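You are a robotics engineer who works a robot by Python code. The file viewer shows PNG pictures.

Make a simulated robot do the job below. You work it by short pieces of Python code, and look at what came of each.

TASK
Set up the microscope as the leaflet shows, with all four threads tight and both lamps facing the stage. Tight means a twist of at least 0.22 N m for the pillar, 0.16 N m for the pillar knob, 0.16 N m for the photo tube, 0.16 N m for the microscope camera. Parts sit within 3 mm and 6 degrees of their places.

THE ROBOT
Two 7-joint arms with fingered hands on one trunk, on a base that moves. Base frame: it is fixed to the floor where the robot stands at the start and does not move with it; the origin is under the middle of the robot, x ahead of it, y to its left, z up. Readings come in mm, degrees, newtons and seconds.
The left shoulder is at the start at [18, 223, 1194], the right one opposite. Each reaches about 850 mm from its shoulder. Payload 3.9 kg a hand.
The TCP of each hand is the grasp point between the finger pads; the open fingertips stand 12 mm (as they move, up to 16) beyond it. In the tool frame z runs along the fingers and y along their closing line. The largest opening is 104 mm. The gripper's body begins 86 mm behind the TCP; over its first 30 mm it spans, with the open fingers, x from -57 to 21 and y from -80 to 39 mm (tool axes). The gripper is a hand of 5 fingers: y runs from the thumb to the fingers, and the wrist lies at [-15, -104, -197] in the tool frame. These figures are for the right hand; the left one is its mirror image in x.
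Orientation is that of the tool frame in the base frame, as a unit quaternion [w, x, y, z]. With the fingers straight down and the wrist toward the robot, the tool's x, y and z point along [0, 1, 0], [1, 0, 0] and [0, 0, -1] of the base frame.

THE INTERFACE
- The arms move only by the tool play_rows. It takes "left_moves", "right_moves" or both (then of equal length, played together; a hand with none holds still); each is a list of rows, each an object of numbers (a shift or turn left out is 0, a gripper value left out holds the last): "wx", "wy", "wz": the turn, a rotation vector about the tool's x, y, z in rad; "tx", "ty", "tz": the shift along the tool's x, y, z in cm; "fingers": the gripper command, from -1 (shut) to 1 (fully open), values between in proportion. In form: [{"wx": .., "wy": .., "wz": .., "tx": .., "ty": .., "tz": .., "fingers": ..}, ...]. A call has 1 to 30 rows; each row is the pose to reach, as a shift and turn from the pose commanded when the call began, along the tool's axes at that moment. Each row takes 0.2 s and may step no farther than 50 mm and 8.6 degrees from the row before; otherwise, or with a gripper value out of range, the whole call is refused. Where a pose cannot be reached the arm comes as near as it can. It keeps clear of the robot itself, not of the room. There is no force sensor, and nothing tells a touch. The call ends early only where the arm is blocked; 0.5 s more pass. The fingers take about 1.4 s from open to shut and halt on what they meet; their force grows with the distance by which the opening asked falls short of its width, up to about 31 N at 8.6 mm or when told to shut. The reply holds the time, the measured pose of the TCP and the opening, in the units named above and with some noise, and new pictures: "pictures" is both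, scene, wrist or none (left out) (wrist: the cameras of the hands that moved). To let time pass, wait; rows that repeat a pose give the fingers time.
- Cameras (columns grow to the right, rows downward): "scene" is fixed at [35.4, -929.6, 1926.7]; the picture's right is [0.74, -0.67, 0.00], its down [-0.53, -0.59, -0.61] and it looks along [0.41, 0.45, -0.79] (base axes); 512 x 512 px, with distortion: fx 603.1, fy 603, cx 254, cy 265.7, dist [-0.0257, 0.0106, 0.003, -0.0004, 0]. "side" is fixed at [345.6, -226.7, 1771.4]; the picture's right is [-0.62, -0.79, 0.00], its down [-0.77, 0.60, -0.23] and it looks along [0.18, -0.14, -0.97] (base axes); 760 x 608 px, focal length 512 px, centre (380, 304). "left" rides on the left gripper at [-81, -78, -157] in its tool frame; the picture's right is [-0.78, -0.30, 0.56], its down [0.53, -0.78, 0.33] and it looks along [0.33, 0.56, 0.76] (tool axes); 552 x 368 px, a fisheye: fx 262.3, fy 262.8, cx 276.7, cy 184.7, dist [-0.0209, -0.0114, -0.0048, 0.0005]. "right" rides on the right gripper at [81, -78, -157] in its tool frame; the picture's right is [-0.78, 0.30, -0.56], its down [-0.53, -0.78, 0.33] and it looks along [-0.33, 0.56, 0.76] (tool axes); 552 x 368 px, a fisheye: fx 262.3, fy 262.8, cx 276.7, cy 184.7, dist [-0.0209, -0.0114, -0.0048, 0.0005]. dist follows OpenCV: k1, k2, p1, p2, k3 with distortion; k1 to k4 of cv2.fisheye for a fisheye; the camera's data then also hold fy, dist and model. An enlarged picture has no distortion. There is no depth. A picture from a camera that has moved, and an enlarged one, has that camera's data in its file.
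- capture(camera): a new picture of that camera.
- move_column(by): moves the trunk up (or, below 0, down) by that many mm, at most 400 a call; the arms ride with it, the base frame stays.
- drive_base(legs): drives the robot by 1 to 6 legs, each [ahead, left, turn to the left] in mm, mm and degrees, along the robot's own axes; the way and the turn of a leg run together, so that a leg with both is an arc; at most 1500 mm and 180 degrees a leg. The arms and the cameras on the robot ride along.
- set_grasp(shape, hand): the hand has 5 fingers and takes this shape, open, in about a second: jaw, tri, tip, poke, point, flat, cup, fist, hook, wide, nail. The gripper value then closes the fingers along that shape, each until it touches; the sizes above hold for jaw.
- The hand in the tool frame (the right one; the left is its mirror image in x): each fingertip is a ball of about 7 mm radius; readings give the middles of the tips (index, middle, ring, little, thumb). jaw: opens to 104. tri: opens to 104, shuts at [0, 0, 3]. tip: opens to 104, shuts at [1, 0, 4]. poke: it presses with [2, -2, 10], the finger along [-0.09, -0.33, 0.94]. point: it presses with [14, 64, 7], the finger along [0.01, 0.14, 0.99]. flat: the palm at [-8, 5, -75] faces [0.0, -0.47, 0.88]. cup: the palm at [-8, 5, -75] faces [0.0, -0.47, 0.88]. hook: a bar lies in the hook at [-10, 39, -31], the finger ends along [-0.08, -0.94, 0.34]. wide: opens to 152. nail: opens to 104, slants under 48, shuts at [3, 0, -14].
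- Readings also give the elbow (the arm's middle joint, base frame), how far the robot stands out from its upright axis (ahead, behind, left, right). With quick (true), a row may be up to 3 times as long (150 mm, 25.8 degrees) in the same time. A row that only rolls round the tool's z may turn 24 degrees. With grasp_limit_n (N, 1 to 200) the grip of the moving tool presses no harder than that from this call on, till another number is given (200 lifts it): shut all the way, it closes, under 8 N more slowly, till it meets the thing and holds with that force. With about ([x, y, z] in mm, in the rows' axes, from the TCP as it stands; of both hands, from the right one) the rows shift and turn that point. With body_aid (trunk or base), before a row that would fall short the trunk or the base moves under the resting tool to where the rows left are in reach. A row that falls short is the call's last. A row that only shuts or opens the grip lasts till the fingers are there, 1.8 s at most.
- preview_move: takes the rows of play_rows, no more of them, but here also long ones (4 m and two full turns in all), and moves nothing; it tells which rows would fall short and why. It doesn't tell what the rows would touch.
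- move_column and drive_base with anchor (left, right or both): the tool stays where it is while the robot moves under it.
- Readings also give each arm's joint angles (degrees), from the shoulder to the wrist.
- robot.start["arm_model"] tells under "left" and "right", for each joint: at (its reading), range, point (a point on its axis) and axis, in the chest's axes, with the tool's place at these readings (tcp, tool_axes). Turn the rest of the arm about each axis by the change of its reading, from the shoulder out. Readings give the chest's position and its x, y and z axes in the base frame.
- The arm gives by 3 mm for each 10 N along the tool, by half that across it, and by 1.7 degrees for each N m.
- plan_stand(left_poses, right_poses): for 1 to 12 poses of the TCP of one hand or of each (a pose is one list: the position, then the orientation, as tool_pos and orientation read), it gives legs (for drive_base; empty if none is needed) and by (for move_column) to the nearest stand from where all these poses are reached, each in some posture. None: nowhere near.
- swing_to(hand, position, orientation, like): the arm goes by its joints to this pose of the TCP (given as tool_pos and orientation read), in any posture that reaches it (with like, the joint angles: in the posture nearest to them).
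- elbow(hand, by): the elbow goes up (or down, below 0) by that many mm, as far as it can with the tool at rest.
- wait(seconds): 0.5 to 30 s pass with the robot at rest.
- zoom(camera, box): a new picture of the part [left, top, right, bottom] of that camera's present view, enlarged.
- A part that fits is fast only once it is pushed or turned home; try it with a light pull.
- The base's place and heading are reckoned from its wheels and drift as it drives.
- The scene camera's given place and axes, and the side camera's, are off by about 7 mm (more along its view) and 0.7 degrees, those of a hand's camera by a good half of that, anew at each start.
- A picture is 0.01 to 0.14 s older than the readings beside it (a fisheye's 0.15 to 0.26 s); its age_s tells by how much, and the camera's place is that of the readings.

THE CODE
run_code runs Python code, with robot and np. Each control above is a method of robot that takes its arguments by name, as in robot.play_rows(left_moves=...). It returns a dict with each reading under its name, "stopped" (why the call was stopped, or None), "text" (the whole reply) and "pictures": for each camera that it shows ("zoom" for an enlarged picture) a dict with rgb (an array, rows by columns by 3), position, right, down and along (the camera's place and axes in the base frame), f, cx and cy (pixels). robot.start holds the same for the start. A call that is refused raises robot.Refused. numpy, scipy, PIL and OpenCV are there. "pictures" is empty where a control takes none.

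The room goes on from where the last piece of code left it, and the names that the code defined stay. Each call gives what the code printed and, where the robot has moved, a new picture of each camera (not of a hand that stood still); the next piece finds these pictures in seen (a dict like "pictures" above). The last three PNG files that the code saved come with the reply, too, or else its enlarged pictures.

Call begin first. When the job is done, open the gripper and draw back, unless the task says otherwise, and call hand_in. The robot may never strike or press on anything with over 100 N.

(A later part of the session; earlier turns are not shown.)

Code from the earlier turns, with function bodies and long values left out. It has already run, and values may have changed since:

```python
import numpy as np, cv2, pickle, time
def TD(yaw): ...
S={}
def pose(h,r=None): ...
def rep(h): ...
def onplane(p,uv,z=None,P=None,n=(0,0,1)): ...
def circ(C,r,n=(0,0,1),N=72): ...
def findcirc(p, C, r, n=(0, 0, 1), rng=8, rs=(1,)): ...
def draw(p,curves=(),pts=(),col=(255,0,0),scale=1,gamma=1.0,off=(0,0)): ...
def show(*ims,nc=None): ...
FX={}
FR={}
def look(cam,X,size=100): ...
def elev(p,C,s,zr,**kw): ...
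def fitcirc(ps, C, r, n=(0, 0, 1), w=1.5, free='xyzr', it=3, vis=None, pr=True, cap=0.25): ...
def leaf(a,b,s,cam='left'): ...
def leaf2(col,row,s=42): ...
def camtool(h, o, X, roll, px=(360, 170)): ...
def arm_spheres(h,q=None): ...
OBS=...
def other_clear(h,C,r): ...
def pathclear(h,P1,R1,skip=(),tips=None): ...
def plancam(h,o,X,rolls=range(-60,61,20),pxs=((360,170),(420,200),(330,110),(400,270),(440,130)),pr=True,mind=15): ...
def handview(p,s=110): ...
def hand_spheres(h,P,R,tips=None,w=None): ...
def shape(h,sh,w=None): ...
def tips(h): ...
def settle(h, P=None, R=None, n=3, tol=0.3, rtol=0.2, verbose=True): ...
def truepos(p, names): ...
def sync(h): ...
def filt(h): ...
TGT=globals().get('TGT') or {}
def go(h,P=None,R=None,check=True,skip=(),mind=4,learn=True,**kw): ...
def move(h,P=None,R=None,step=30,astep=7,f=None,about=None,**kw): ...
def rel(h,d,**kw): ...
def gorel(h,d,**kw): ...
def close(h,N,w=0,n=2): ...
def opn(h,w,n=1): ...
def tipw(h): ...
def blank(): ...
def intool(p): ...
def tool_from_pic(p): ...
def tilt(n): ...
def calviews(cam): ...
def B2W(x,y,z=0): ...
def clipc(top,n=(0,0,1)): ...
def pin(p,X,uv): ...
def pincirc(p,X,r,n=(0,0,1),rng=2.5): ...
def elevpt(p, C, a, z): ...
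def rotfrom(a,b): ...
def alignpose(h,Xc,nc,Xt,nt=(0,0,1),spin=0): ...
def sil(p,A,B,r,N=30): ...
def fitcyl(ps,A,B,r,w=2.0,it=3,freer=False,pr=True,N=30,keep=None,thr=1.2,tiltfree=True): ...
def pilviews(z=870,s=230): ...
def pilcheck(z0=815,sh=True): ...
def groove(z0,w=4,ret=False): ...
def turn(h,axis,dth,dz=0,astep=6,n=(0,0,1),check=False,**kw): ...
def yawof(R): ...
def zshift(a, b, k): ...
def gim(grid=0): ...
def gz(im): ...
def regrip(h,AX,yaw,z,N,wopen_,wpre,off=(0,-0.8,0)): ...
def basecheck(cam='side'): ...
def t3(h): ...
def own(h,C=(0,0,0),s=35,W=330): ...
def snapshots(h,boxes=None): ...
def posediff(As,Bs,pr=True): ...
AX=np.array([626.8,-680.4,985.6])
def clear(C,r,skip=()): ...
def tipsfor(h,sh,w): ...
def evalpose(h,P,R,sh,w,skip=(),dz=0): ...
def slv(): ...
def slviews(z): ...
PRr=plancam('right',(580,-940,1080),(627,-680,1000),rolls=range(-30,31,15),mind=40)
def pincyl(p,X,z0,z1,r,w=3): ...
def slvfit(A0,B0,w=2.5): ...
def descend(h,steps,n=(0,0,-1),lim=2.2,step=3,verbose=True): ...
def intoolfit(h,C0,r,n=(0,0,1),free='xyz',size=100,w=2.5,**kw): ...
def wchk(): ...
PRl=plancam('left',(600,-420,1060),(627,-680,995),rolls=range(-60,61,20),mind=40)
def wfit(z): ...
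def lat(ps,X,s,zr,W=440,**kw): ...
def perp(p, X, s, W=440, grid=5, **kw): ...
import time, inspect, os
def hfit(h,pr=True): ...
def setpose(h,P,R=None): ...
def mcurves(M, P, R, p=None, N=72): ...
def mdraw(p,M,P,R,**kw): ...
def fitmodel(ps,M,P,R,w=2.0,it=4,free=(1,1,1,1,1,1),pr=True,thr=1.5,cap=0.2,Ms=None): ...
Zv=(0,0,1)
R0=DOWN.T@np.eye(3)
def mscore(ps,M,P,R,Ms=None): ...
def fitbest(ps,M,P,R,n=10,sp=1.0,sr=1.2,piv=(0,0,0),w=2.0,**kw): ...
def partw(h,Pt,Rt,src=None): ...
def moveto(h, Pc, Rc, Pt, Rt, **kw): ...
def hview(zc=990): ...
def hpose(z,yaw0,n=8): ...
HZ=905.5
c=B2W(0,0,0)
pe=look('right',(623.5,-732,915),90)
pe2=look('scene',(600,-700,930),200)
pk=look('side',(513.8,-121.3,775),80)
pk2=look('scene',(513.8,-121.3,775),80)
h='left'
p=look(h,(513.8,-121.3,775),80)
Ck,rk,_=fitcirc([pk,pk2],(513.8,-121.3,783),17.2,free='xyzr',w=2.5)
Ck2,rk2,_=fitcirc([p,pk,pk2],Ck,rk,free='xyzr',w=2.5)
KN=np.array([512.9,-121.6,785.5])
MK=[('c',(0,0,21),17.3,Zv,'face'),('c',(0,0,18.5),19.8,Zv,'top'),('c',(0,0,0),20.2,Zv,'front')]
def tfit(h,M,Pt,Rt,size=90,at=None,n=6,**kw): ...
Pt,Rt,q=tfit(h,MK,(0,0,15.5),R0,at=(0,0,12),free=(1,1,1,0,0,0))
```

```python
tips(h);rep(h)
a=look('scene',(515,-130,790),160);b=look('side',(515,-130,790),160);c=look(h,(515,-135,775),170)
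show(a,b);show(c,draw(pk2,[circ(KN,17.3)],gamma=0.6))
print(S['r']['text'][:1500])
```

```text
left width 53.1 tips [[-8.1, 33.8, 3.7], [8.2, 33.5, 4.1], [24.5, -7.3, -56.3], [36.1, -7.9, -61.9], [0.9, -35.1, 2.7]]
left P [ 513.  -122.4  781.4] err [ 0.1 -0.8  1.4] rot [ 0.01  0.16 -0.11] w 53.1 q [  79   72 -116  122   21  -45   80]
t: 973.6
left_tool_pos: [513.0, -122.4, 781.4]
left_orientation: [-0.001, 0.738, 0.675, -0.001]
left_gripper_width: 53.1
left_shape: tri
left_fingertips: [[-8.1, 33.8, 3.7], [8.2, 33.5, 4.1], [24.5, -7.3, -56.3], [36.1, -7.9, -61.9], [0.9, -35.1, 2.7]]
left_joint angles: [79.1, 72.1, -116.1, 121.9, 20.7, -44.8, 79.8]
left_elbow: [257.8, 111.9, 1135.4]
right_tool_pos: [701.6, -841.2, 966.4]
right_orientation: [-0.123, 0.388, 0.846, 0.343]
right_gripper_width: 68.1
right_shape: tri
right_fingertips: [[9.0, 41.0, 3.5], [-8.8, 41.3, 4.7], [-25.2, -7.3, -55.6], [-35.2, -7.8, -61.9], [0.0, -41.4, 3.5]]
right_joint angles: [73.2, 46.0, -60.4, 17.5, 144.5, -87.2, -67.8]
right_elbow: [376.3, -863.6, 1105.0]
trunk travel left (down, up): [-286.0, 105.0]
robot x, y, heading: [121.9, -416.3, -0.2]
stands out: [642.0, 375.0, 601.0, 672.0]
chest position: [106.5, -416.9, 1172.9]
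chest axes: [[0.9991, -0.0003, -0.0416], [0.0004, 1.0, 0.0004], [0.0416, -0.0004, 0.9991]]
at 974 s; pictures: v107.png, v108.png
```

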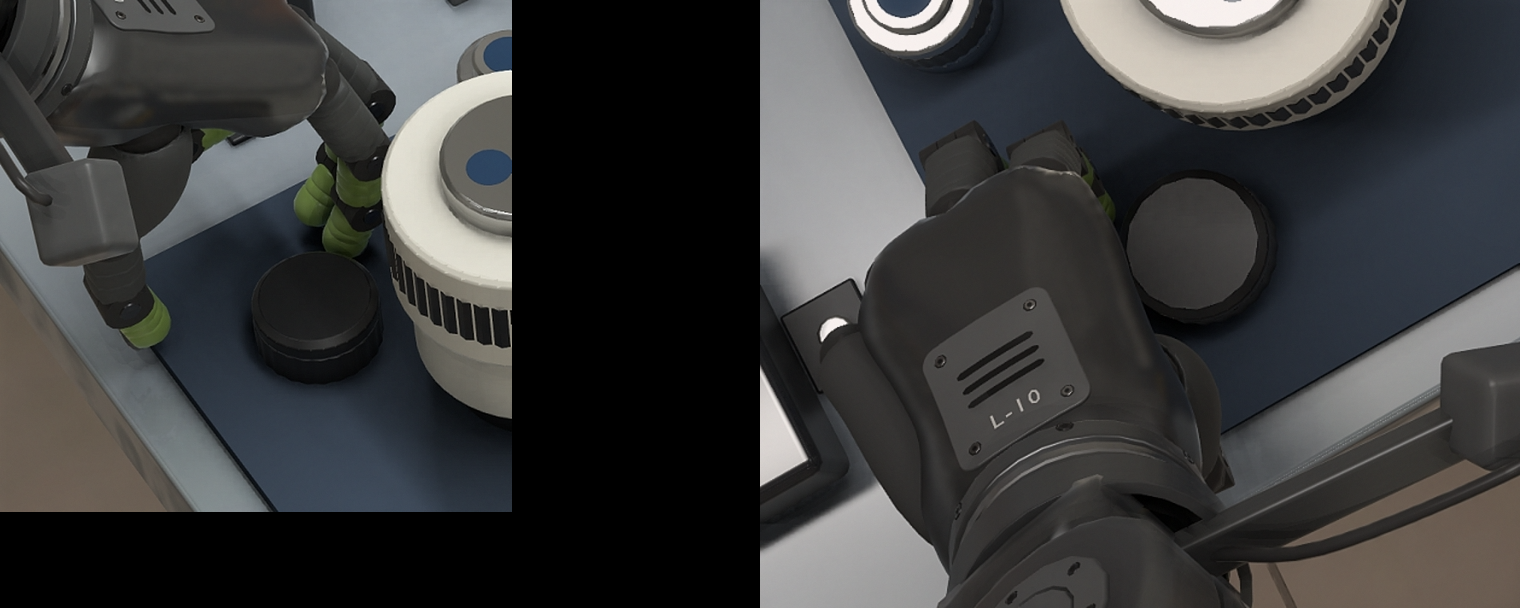

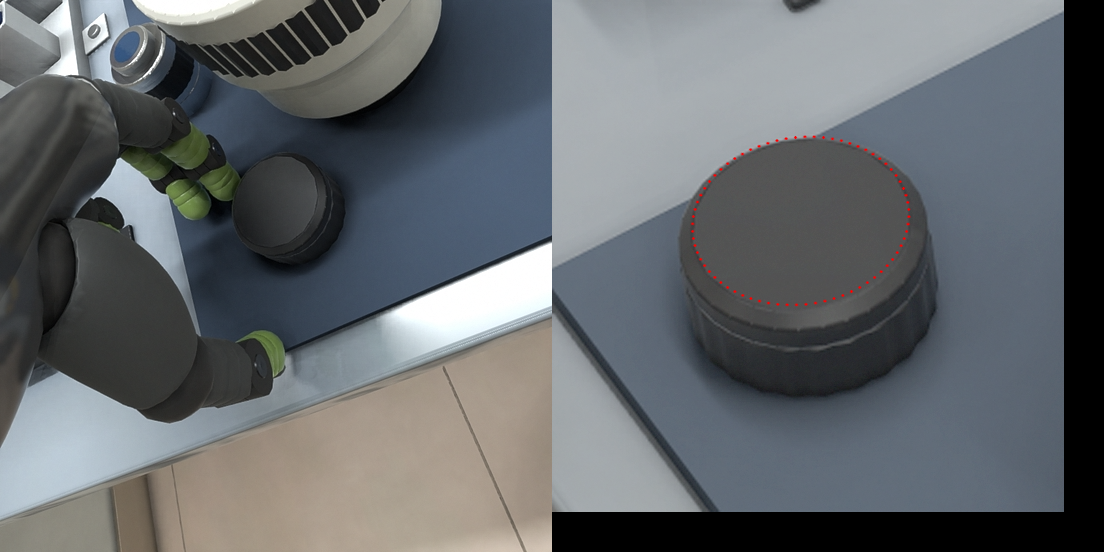

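```python
Ck,rk,_=fitcirc([a,b],onplane(b,(433,245),785.2),17.3,free='xy',w=3)
Ck,rk,_=fitcirc([a,b],Ck,17.3,free='xyz',w=1.5)
KN=Ck.copy();OBS['knob']=(KN[0],KN[1],20,764,786)
rel(h,(0,0,30),step=8)
for hh,ys in (('left',(10,20,30,45)),('right',(30,45,60,75))):
    for y in ys:print(hh,y,evalpose(hh,(KN[0],KN[1],779),TD(y),'tri',54,skip=['knob','table']))
print(S['r']['chest position'])
```

```text
circ [ 520.62 -150.91  785.2 ] r 17.30 n  med 0.15 N 184
circ [ 520.68 -150.84  784.84] r 17.30 n  med 0.11 N 185
left P [ 513.  -121.2  811. ] err [0.1 0.4 1. ] rot [ 0.01  0.16 -0.11] w 53.1 q [  83   75 -115  125   27  -47   75]
left 10 ([(-3.9, 'zoom'), (19.7, 'ptube')], 21, [10, 49, -31, 123, 15, -76, 57])
left 20 ([(1.4, 'zoom'), (18.2, 'ptube')], 21, [9, 43, -30, 123, 9, -84, 62])
left 30 ([(6.9, 'zoom'), (19.7, 'ptube')], 22, [10, 38, -29, 122, 3, -92, 67])
left 45 ([(9.0, 'zoom'), (27.7, 'ptube')], 24, [71, 52, -105, 120, 30, -91, 126])
right 30 ([(-21.5, 'zoom'), (20.0, 'ptube')], 5, [60, -18, -91, 66, 25, -67, 64])
right 45 ([(-21.0, 'zoom'), (28.1, 'ptube')], 8, [61, -15, -91, 68, 33, -58, 48])
right 60 ([(-18.5, 'zoom'), (34.0, 'ptube')], 10, [63, -13, -91, 66, 45, -50, 28])
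right 75 ([(-10.3, 'zoom'), (32.6, 'ptube')], 10, [66, -13, -92, 62, 63, -44, 3])
[106.3, -416.9, 1172.9]
at 975 s; pictures: scene, left, side
```

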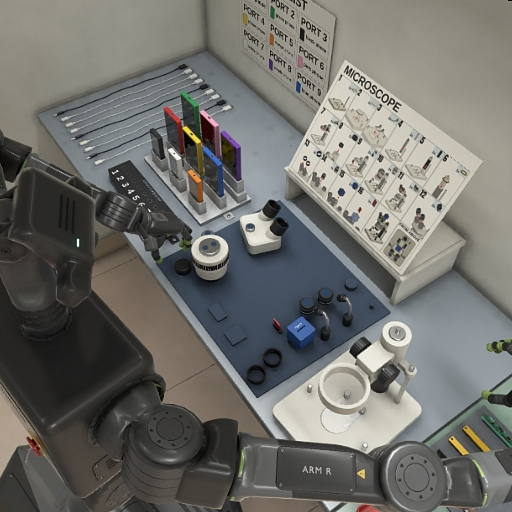

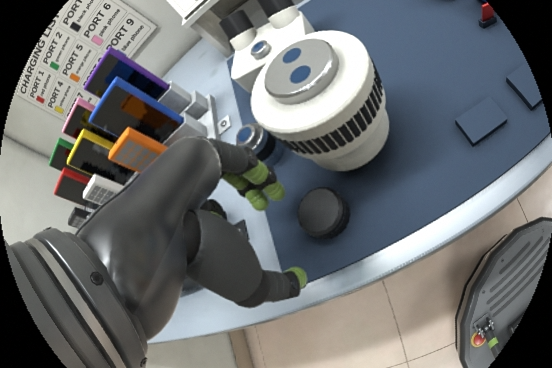

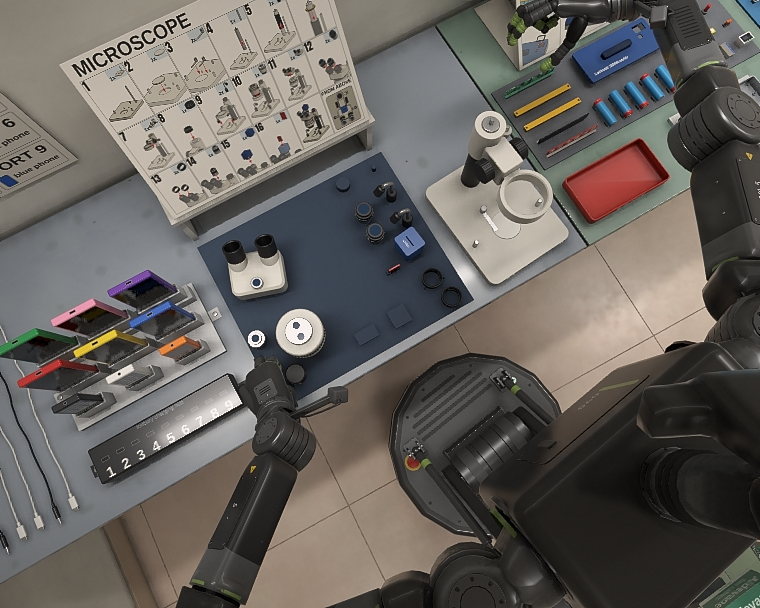

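```python
go(h,(505,-125,850),TD(10),step=12)
go(h,(KN[0]-4,KN[1]+6,850),TD(40),step=12,astep=4)
go(h,(KN[0],KN[1],812),TD(40),step=8)
print(S['r']['chest position'])
Pt,Rt,q=tfit(h,MK,(0,0,812-764.3),R0,at=(0,0,12),free=(1,1,1,0,0,0))
pz=look('side',(564,-207,860),120)
for n in ('z1','z2'):
    uv,sc,_=findcirc(pz,FX[n],FR[n],rng=3);print(n,onplane(pz,uv,FX[n][2])-FX[n])
show(mdraw(q,MK,Pt,Rt,gamma=0.6))
```

```text
left P [ 505.2 -126.4  850.4] err [ 0.2 -1.4  0.4] rot [ 0.07  0.09 -0.02] w 53.1 q [  86   74 -112  133   30  -65   88]
left P [ 517.4 -144.8  851.9] err [0.72 0.04 1.9 ] rot [-0.1   0.05  0.1 ] w 53.1 q [  85   58 -109  129   38  -91  119]
left P [ 521.4 -151.8  812.6] err [ 0.72 -0.96  0.6 ] rot [-0.1   0.05 -0.21] w 53.1 q [  80   55 -110  125   33  -88  122]
[105.9, -418.3, 1171.5]
scores [325, 325, 324, 324, 321, 282]
model [ 1.16 -0.77 48.9 ] tilt [-0. -0.] yaw 90.00 med 0.14 N 128 in 96
z1 [-0.23  0.07  0.  ]
z2 [-0.23  0.04  0.  ]
at 980 s; pictures: scene, left, side, v109.png
```

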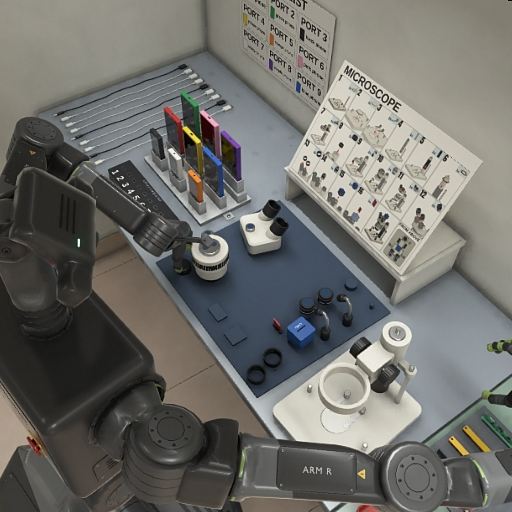

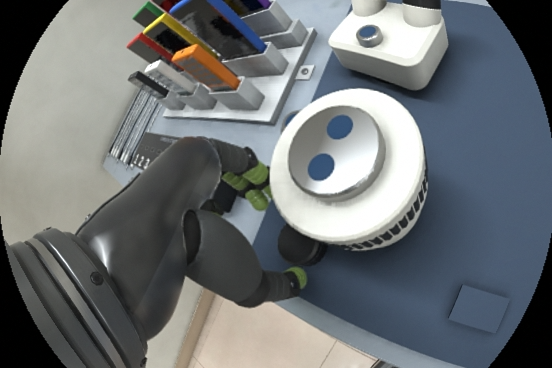

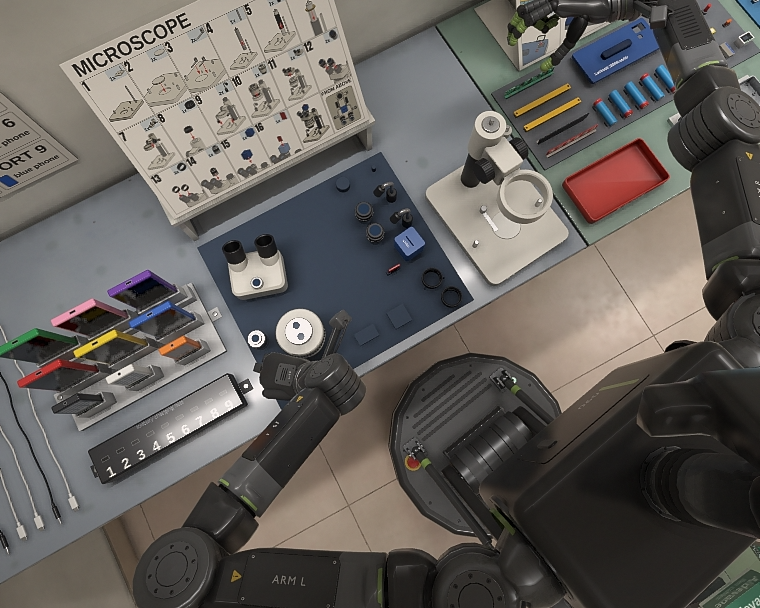

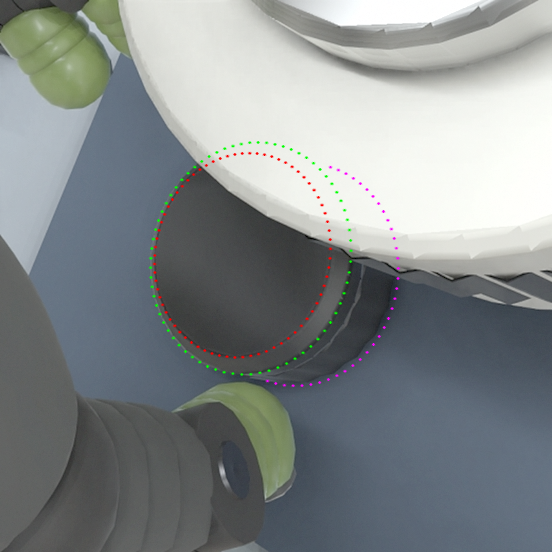

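```python
rel(h,TGT[h][1]@np.array([0.8,-0.2,0]),verbose=False)
ims=[]
for d in (10,8,7,5,3):
    ok=descend(h,[d],step=3,lim=2.8)
    ims.append(cv2.resize(look('scene',(KN[0],KN[1],785),110)['rgb'],(320,320)))
    if not ok:break
c=look(h,(KN[0],KN[1],778),110)
show(*ims,nc=5);show(c)
print(S['r']['chest position'])
```

```text
z 802.6 lag 0.6 side [0.3 0.2 0. ] rot [-0.2  0.2 -0.2] w 53.1
z 794.3 lag 0.3 side [-1.3 -0.1  0. ] rot [-0.1  0.  -0.2] w 53.1
z 788.5 lag 1.5 side [-0.1 -0.1  0. ] rot [-0.1  0.  -0.2] w 53.1
z 783.1 lag 1.1 side [-1.1  0.7  0. ] rot [-0.2 -0.1 -0.2] w 53.1
z 779.6 lag 0.6 side [-0.1 -1.   0. ] rot [-0.1  0.  -0.2] w 53.1
[106.4, -418.6, 1170.9]
at 988 s; pictures: scene, left, side, v110.png, v111.png
```

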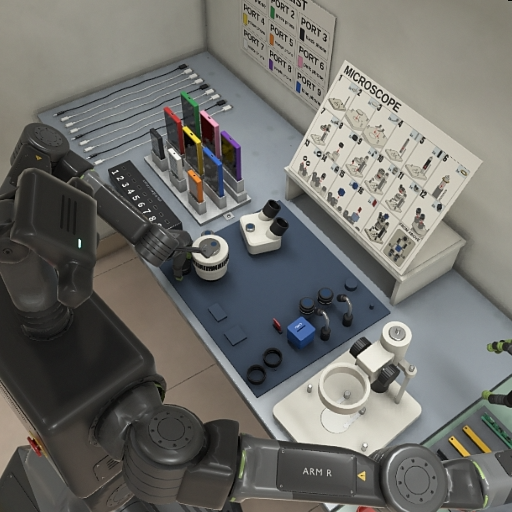

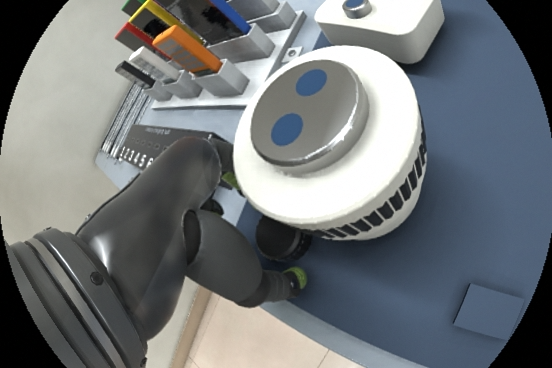

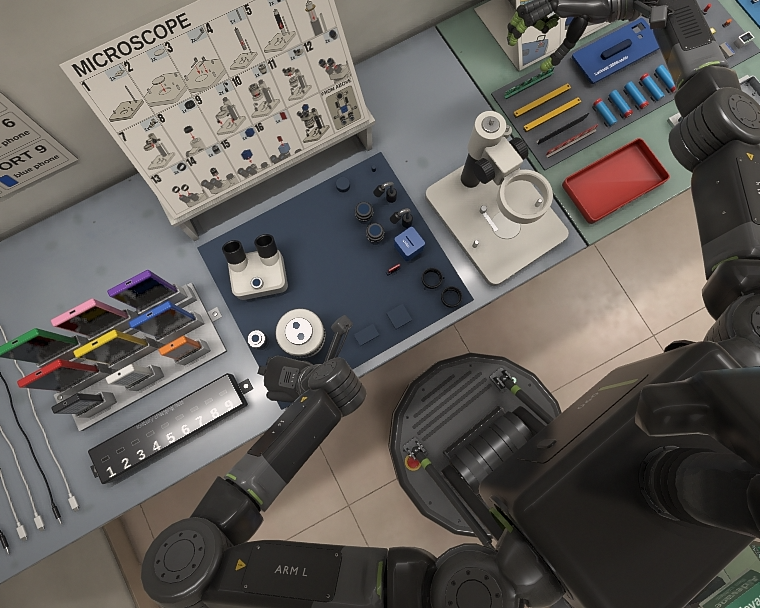

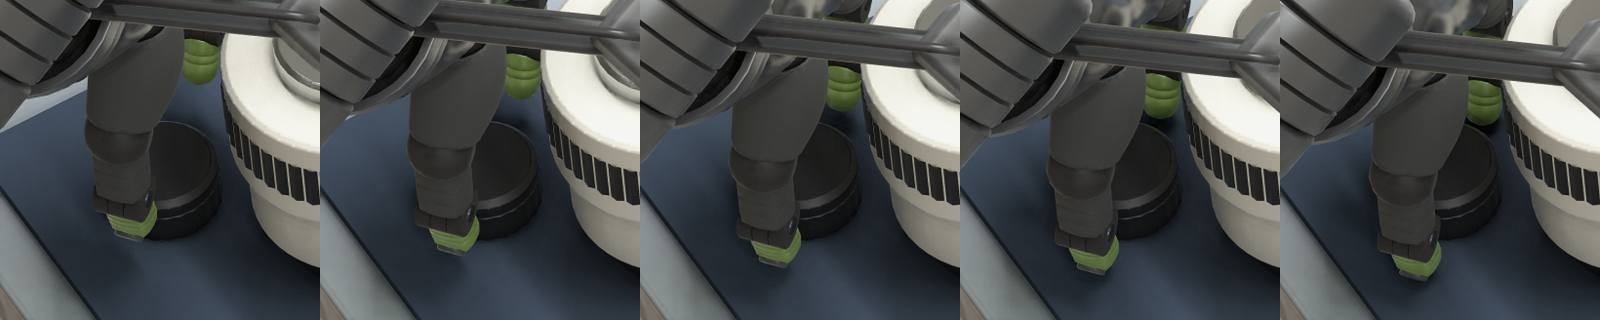

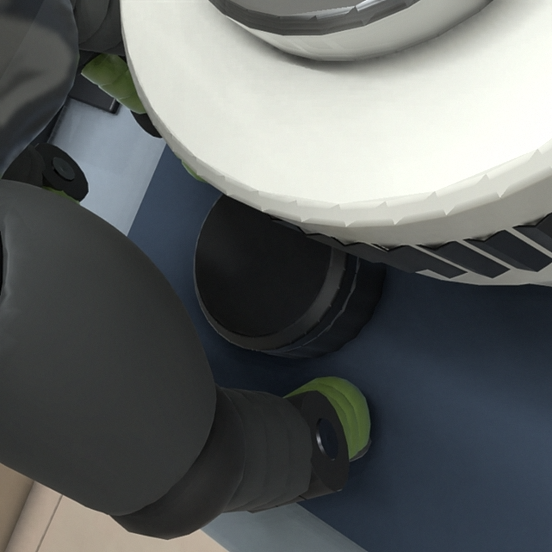

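```python
opn(h,46)
close(h,12)
rel(h,(0,0,8),step=4)
rel(h,(-8,10,30),step=7)
rel(h,(0,0,75),step=12)
tips(h)
Pt,Rt,q=tfit(h,MK,(0,0,15),R0,at=(0,0,12))
show(mdraw(q,MK,Pt,Rt,gamma=0.6))
```

```text
left width 46.0 tips [[-7.9, 30.1, 4.3], [7.5, 29.9, 4.1], [25.0, -7.2, -55.1], [37.2, -8.8, -61.7], [-0.2, -29.4, 3.5]]
left width 32.2 tips [[-9.0, 23.0, 4.4], [8.2, 22.3, 4.1], [24.9, -5.9, -65.5], [36.7, -5.5, -70.1], [0.6, -24.9, 2.6]]
left P [ 519.9 -150.5  789.3] err [-0.11 -0.15  2.3 ] rot [-0.1   0.05 -0.21] w 32.1 q [  78   54 -112  122   30  -86  124]
left P [ 512.9 -139.9  817.8] err [0.89 0.45 0.8 ] rot [-0.15 -0.06 -0.21] w 32.1 q [  81   58 -110  127   33  -88  121]
left P [ 512.7 -141.4  891.9] err [ 0.69 -1.05 -0.1 ] rot [-0.15 -0.06 -0.21] w 32.1 q [  90   61 -105  133   43  -94  116]
left width 32.1 tips [[-9.0, 23.0, 4.4], [8.2, 22.3, 4.1], [24.7, -4.8, -65.3], [36.7, -5.5, -70.1], [0.6, -24.9, 2.6]]
scores [492, 488, 487, 486, 485, 371]
model [ 0.79  1.74 17.81] tilt [2.07 1.57] yaw 92.43 med 0.14 N 171 in 138
at 996 s; pictures: scene, left, side, v112.png
```

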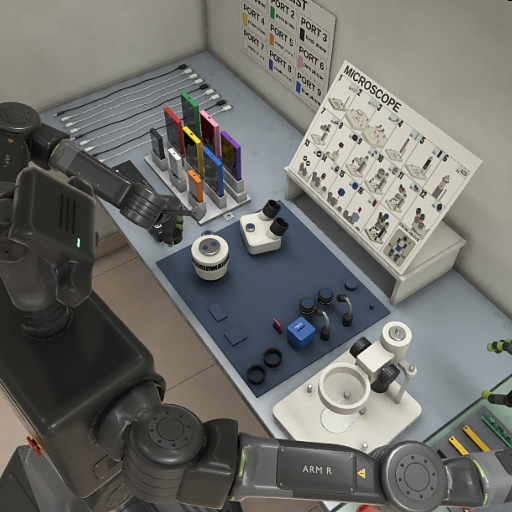

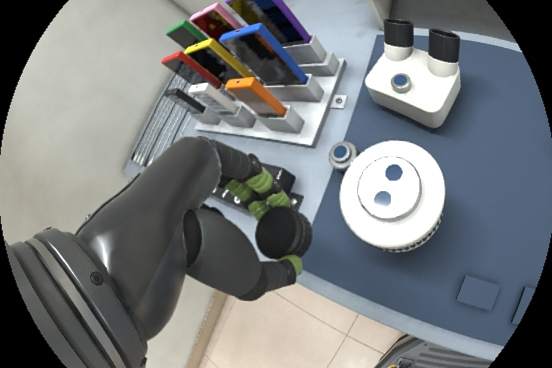

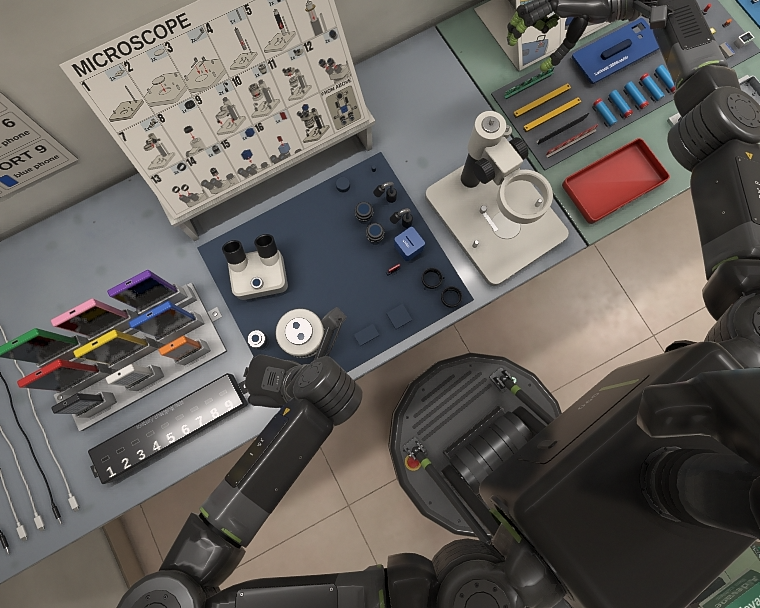

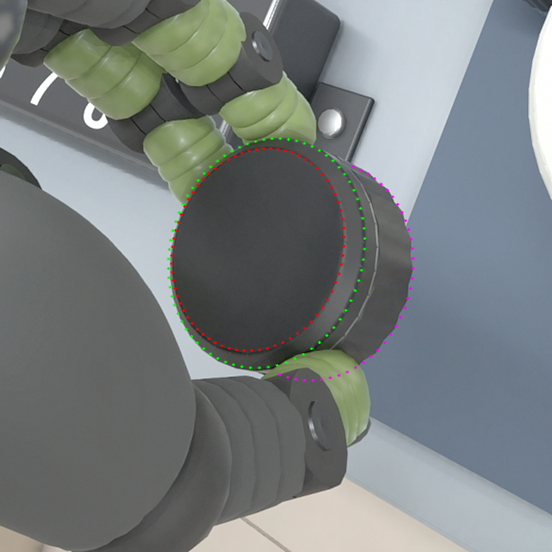

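```python
OBS.pop('knob')
for y in (0,-15,-30,-60,-90,-120,-140):print(y,evalpose(h,(AX[0],AX[1],1003),TD(y),'tri',50,skip=['pillar','pstud','bore']))
go(h,(545,-190,960),TD(10),step=15)
go(h,(600,-420,1045),TD(-25),step=18)
go(h,(AX[0],AX[1],1040),TD(-30),step=15)
go(h,(AX[0],AX[1],1020),step=6,skip=['pstud'])
tips(h)
pr=look('right',(AX[0],AX[1],1000),80);ps=look('side',(AX[0],AX[1],1000),90);pc=look('scene',(AX[0],AX[1],1000),90);po=look('left',(AX[0],AX[1],1000),90)
show(elev(pr,AX,30,(972,1032),grid=5,gamma=0.7),elev(pc,AX,35,(955,1045),grid=5,gamma=0.7),elev(po,AX,35,(945,1045),grid=5,gamma=0.7),nc=3)
```

```text
0 ([(38.5, 'hbody'), (75.1, 'hring')], None)
-15 ([(38.5, 'hbody'), (73.3, 'rod')], None)
-30 ([(38.5, 'hbody'), (69.1, 'rod')], 2, [96, -21, -89, 53, 66, -66, 50])
-60 ([(38.5, 'hbody'), (63.7, 'rod')], 5, [96, -18, -90, 49, 89, -55, 8])
-90 ([(37.9, 'hbody'), (63.1, 'rod')], None)
-120 ([(37.5, 'hbody'), (63.0, 'rod')], None)
-140 ([(37.5, 'hbody'), (65.3, 'rod')], None)
left P [ 544. -191.  962.] err [-1. -1.  2.] rot [ 0.09 -0.07  0.14] w 32.1 q [  99   61 -100  132   52  -80   86]
left P [ 601.3 -421.3 1044.3] err [ 1.3 -1.3 -0.7] rot [-0.1  -0.06  0.25] w 32.2 q [105  26 -92 107  70 -70  61]
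left P [ 626.2 -681.2 1040.5] err [-0.6 -0.8  0.5] rot [-0.2  -0.11 -0.25] w 32.2 q [102 -20 -90  54  72 -66  50]
left P [ 627.  -680.7 1019.8] err [ 0.2 -0.3 -0.2] rot [0.14 0.21 0.  ] w 32.2 q [100 -20 -91  54  71 -66  50]
left width 32.2 tips [[-9.0, 23.0, 4.4], [8.2, 22.3, 4.1], [24.7, -4.8, -65.3], [36.7, -5.5, -70.1], [0.6, -24.9, 2.6]]
at 1008 s; pictures: scene, left, side, v113.png
```

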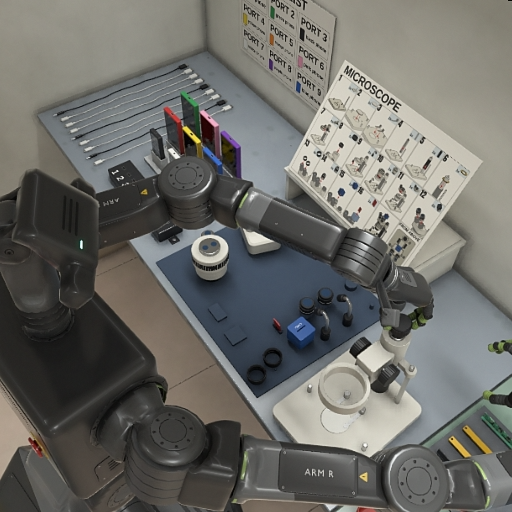

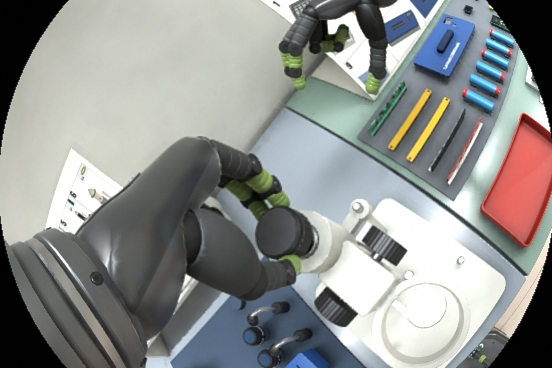

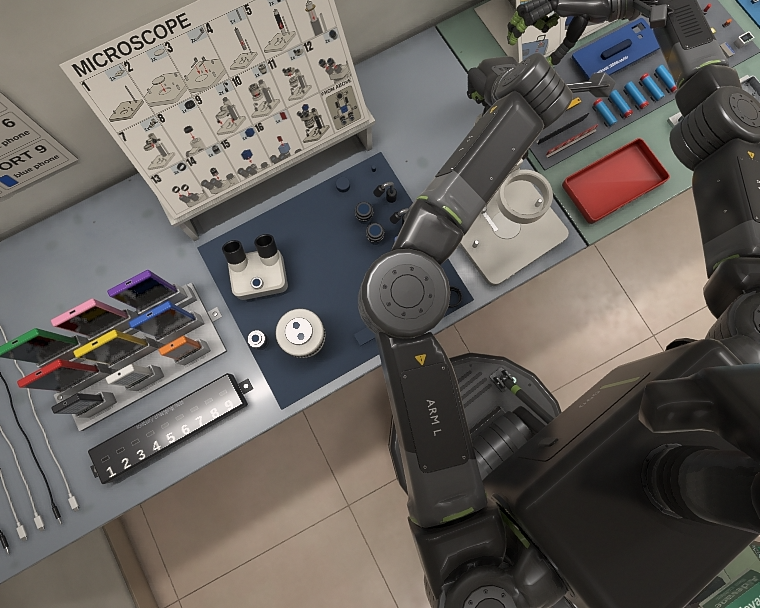

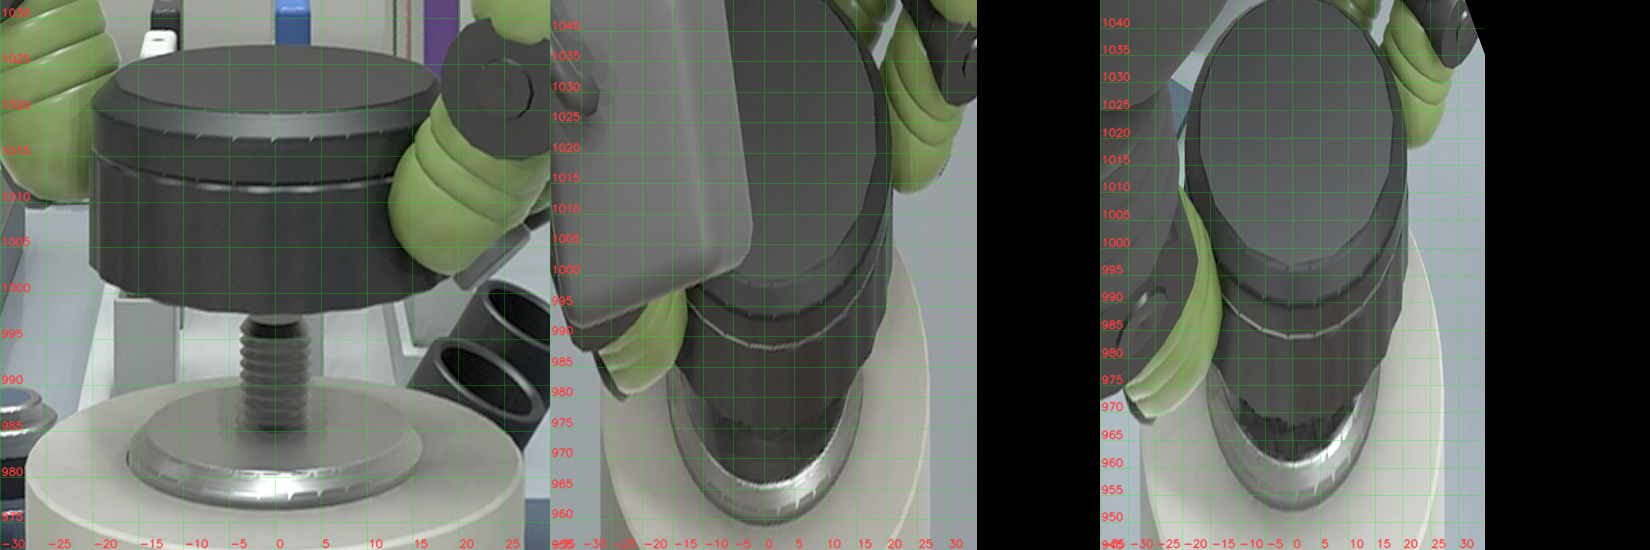

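```python
rel(h,(0,0.7,0))
def kview():
    pr=look('right',(AX[0],AX[1],1000),70);return elev(pr,AX,26,(974,1026),grid=5,gamma=0.7,W=400)
ims=[]
for d in (5,2.5,2.5,2):
    ok=descend(h,[d],step=2.5,lim=2.5);ims.append(kview())
    if not ok:break
tips(h);show(*ims,nc=4)
```

```text
left P [ 627.6 -678.6 1020.7] err [0.8 1.1 0.7] rot [0.08 0.31 0.  ] w 32.2 q [100 -20 -91  54  71 -66  50]
z 1015.0 lag 0.0 side [0.4 1.7 0. ] rot [0.1 0.2 0. ] w 33.9
z 1011.2 lag -1.3 side [-0.9  1.5  0. ] rot [ 0.2  0.4 -0.1] w 33.6
z 1009.5 lag -0.5 side [-0.3  1.5  0. ] rot [ 0.2  0.4 -0.1] w 32.4
z 1008.4 lag 0.4 side [0.2 0.9 0. ] rot [0.1 0.2 0. ] w 32.5
left width 32.5 tips [[-8.9, 23.8, 4.7], [8.1, 23.6, 3.7], [24.7, -4.8, -65.3], [36.7, -5.5, -70.1], [1.0, -25.1, 2.5]]
at 1014 s; pictures: scene, left, side, v114.png
```

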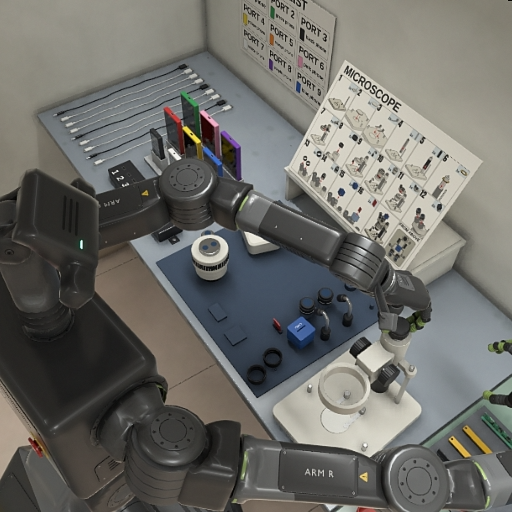

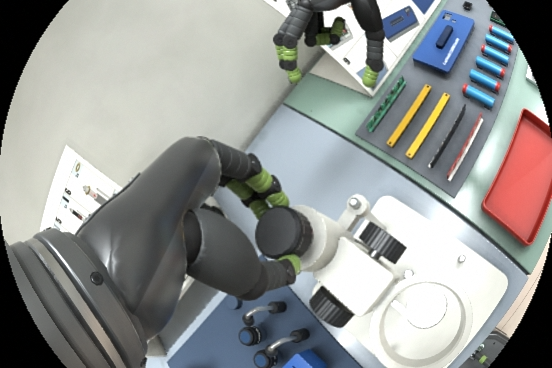

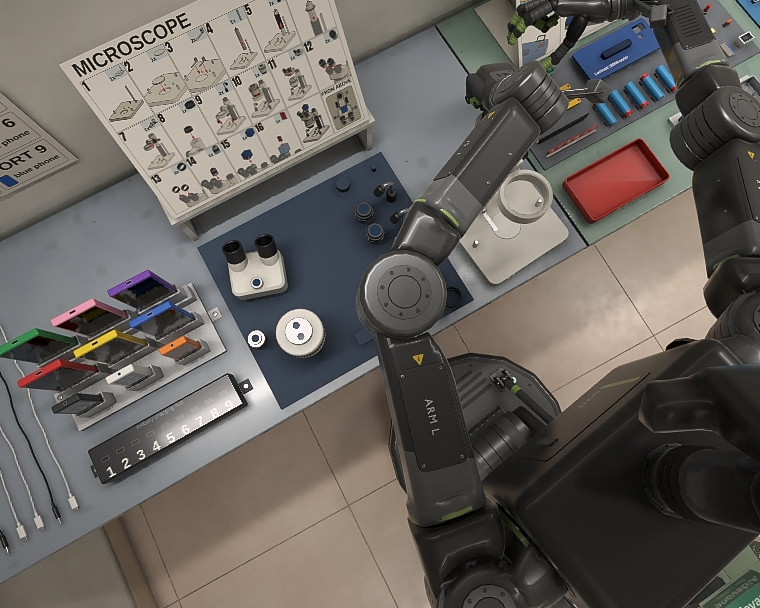

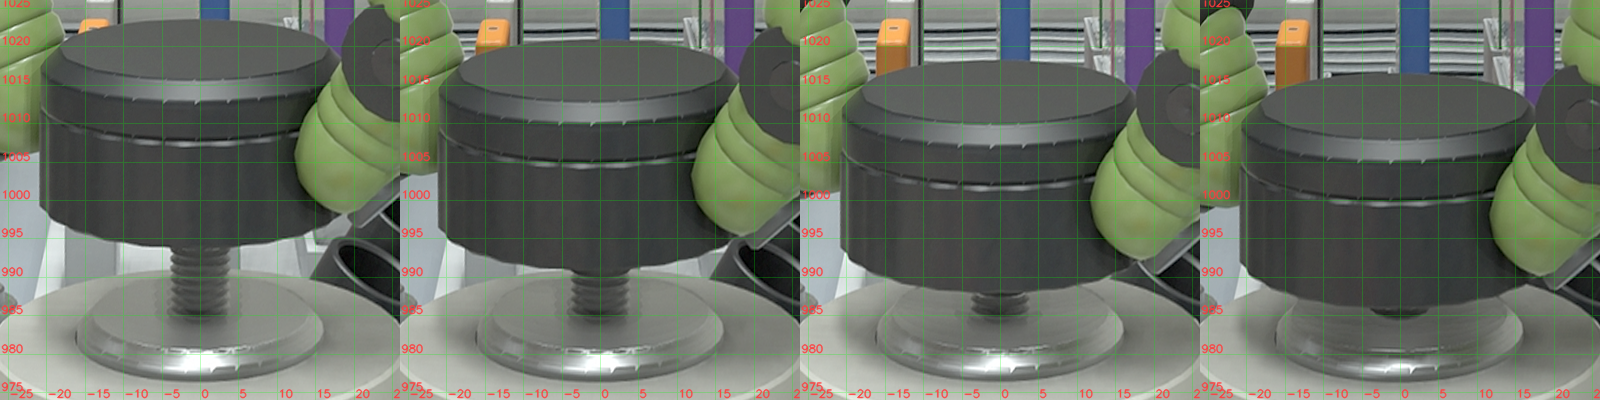

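```python
ims=[]
for d in (1.2,1.2):
    ok=descend(h,[d],step=2.5,lim=2.5);ims.append(kview())
turn(h,AX,-45,dz=-0.2,check=True)
turn(h,AX,-45,dz=-0.2,astep=5);ims.append(kview())
tips(h)
opn(h,54);ims.append(kview())
show(*ims,nc=4)
```

```text
z 1007.0 lag 0.2 side [-0.8  0.8  0. ] rot [0.2 0.1 0. ] w 31.9
z 1005.0 lag -0.6 side [-2.1  0.4  0. ] rot [0.1 0.2 0. ] w 31.8
min clear (9.8, 'pillar') preview None
left P [ 627.2 -679.5 1004.6] err [-0.09  0.41 -0.8 ] rot [-0.01  0.11  0.06] w 32.5 q [ 94 -18 -83  43  96 -59 -16]
left width 32.5 tips [[-7.7, 24.3, 3.7], [9.1, 22.8, 4.2], [24.7, -4.8, -65.3], [36.7, -5.5, -70.1], [0.2, -23.9, 2.3]]
left width 52.8 tips [[-8.8, 34.4, 3.8], [8.9, 33.5, 4.0], [25.5, -7.2, -55.6], [36.5, -7.7, -62.2], [-0.9, -34.8, 3.4]]
at 1021 s; pictures: scene, left, side, v115.png
```

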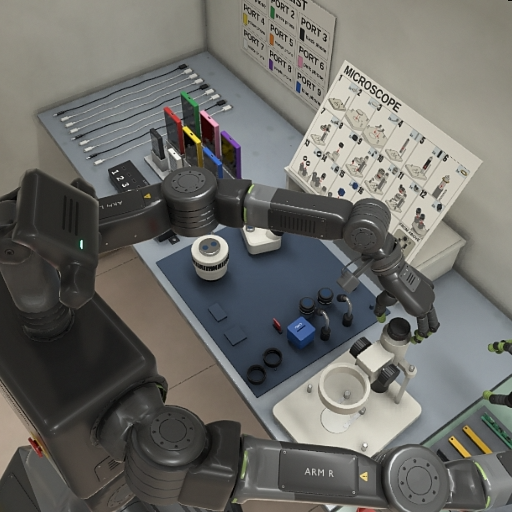

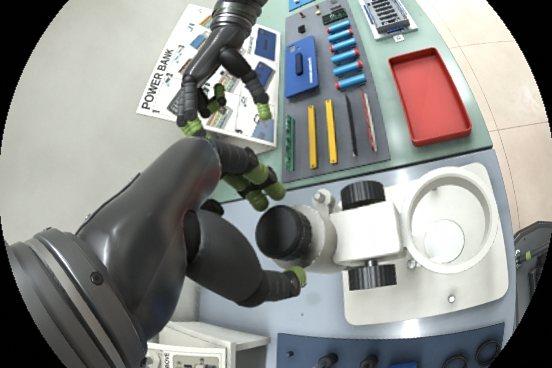

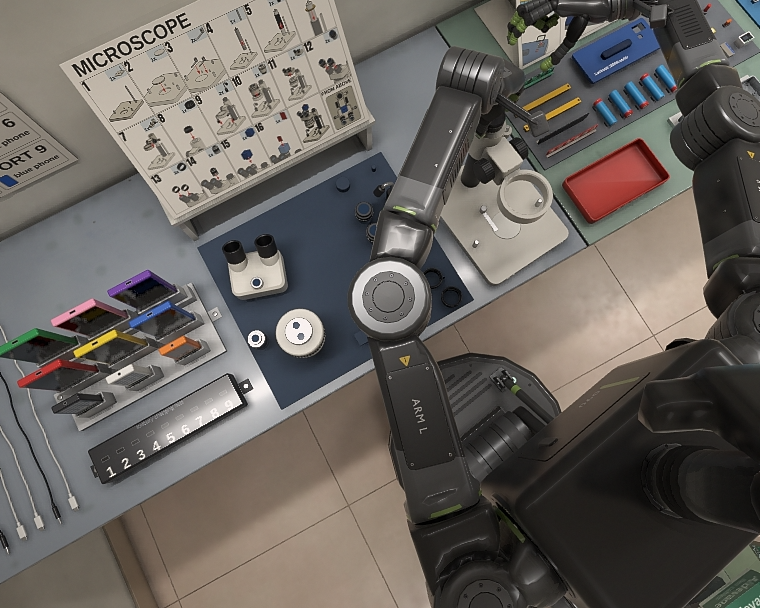

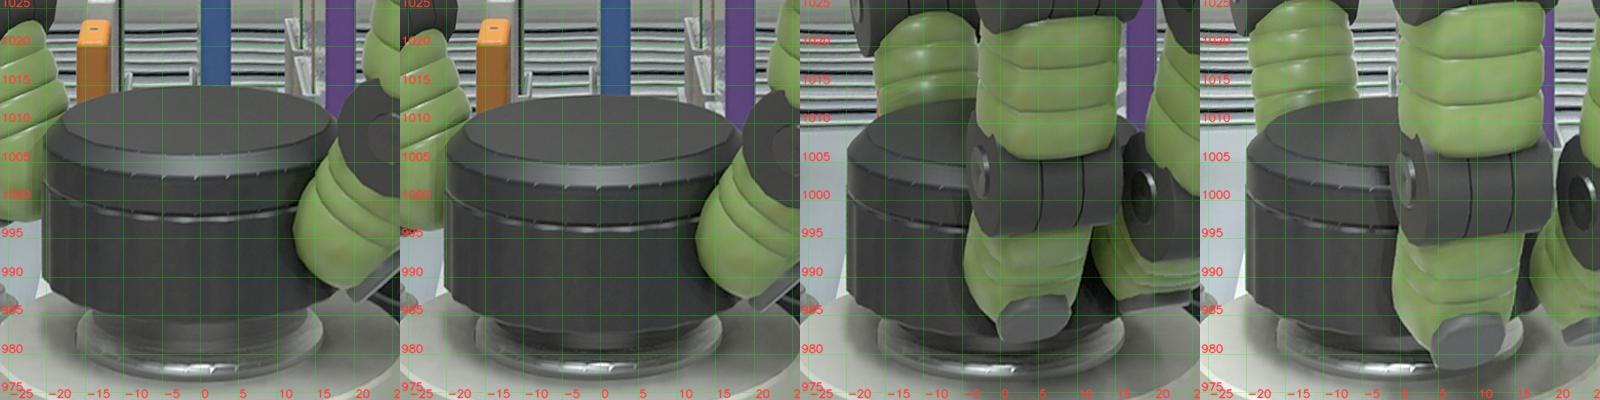

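```python
k0=kview()
rel(h,(0,0,40),step=10)
k1=kview()
OBS['pknob']=(AX[0],AX[1],20,985,1010);OBS.pop('pstud')
go('left',(600,-420,1060),TD(-40));go('left',*PRl)
h='right'
go(h,(560,-850,1060),TD(20));opn(h,54)
go(h,(AX[0],AX[1],1050),TD(60))
go(h,(AX[0],AX[1],1035),TD(120),skip=['pknob'])
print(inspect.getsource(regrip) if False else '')
def kview2():
    pr=look('left',(AX[0],AX[1],995),75);return elev(pr,AX,26,(970,1022),grid=5,gamma=0.7,W=400)
show(k1,kview2(),nc=2)
Pt,Rt,q=tfit(h,MK,(0,0,47),R0,at=(0,0,12),free=(1,1,1,0,0,0))
show(mdraw(q,MK,Pt,Rt,gamma=0.6))
```

```text
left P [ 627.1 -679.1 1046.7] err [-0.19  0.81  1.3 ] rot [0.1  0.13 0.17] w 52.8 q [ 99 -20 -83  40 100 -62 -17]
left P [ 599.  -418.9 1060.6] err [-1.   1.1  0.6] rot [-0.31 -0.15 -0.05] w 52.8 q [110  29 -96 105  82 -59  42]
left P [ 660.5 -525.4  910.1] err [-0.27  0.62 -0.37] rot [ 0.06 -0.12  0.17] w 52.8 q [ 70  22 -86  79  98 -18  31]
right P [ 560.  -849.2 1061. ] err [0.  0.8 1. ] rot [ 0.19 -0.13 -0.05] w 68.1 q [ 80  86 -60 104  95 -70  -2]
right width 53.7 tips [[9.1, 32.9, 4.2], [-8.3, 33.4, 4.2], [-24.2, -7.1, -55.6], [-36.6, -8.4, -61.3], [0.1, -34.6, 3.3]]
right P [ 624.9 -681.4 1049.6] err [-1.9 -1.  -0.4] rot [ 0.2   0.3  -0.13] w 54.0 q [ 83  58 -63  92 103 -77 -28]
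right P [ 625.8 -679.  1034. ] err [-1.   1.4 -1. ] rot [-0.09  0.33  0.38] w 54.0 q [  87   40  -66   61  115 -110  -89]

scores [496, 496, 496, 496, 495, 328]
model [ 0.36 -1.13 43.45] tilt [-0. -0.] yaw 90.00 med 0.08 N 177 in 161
at 1035 s; pictures: scene, right, left, side, v116.png, v117.png
```

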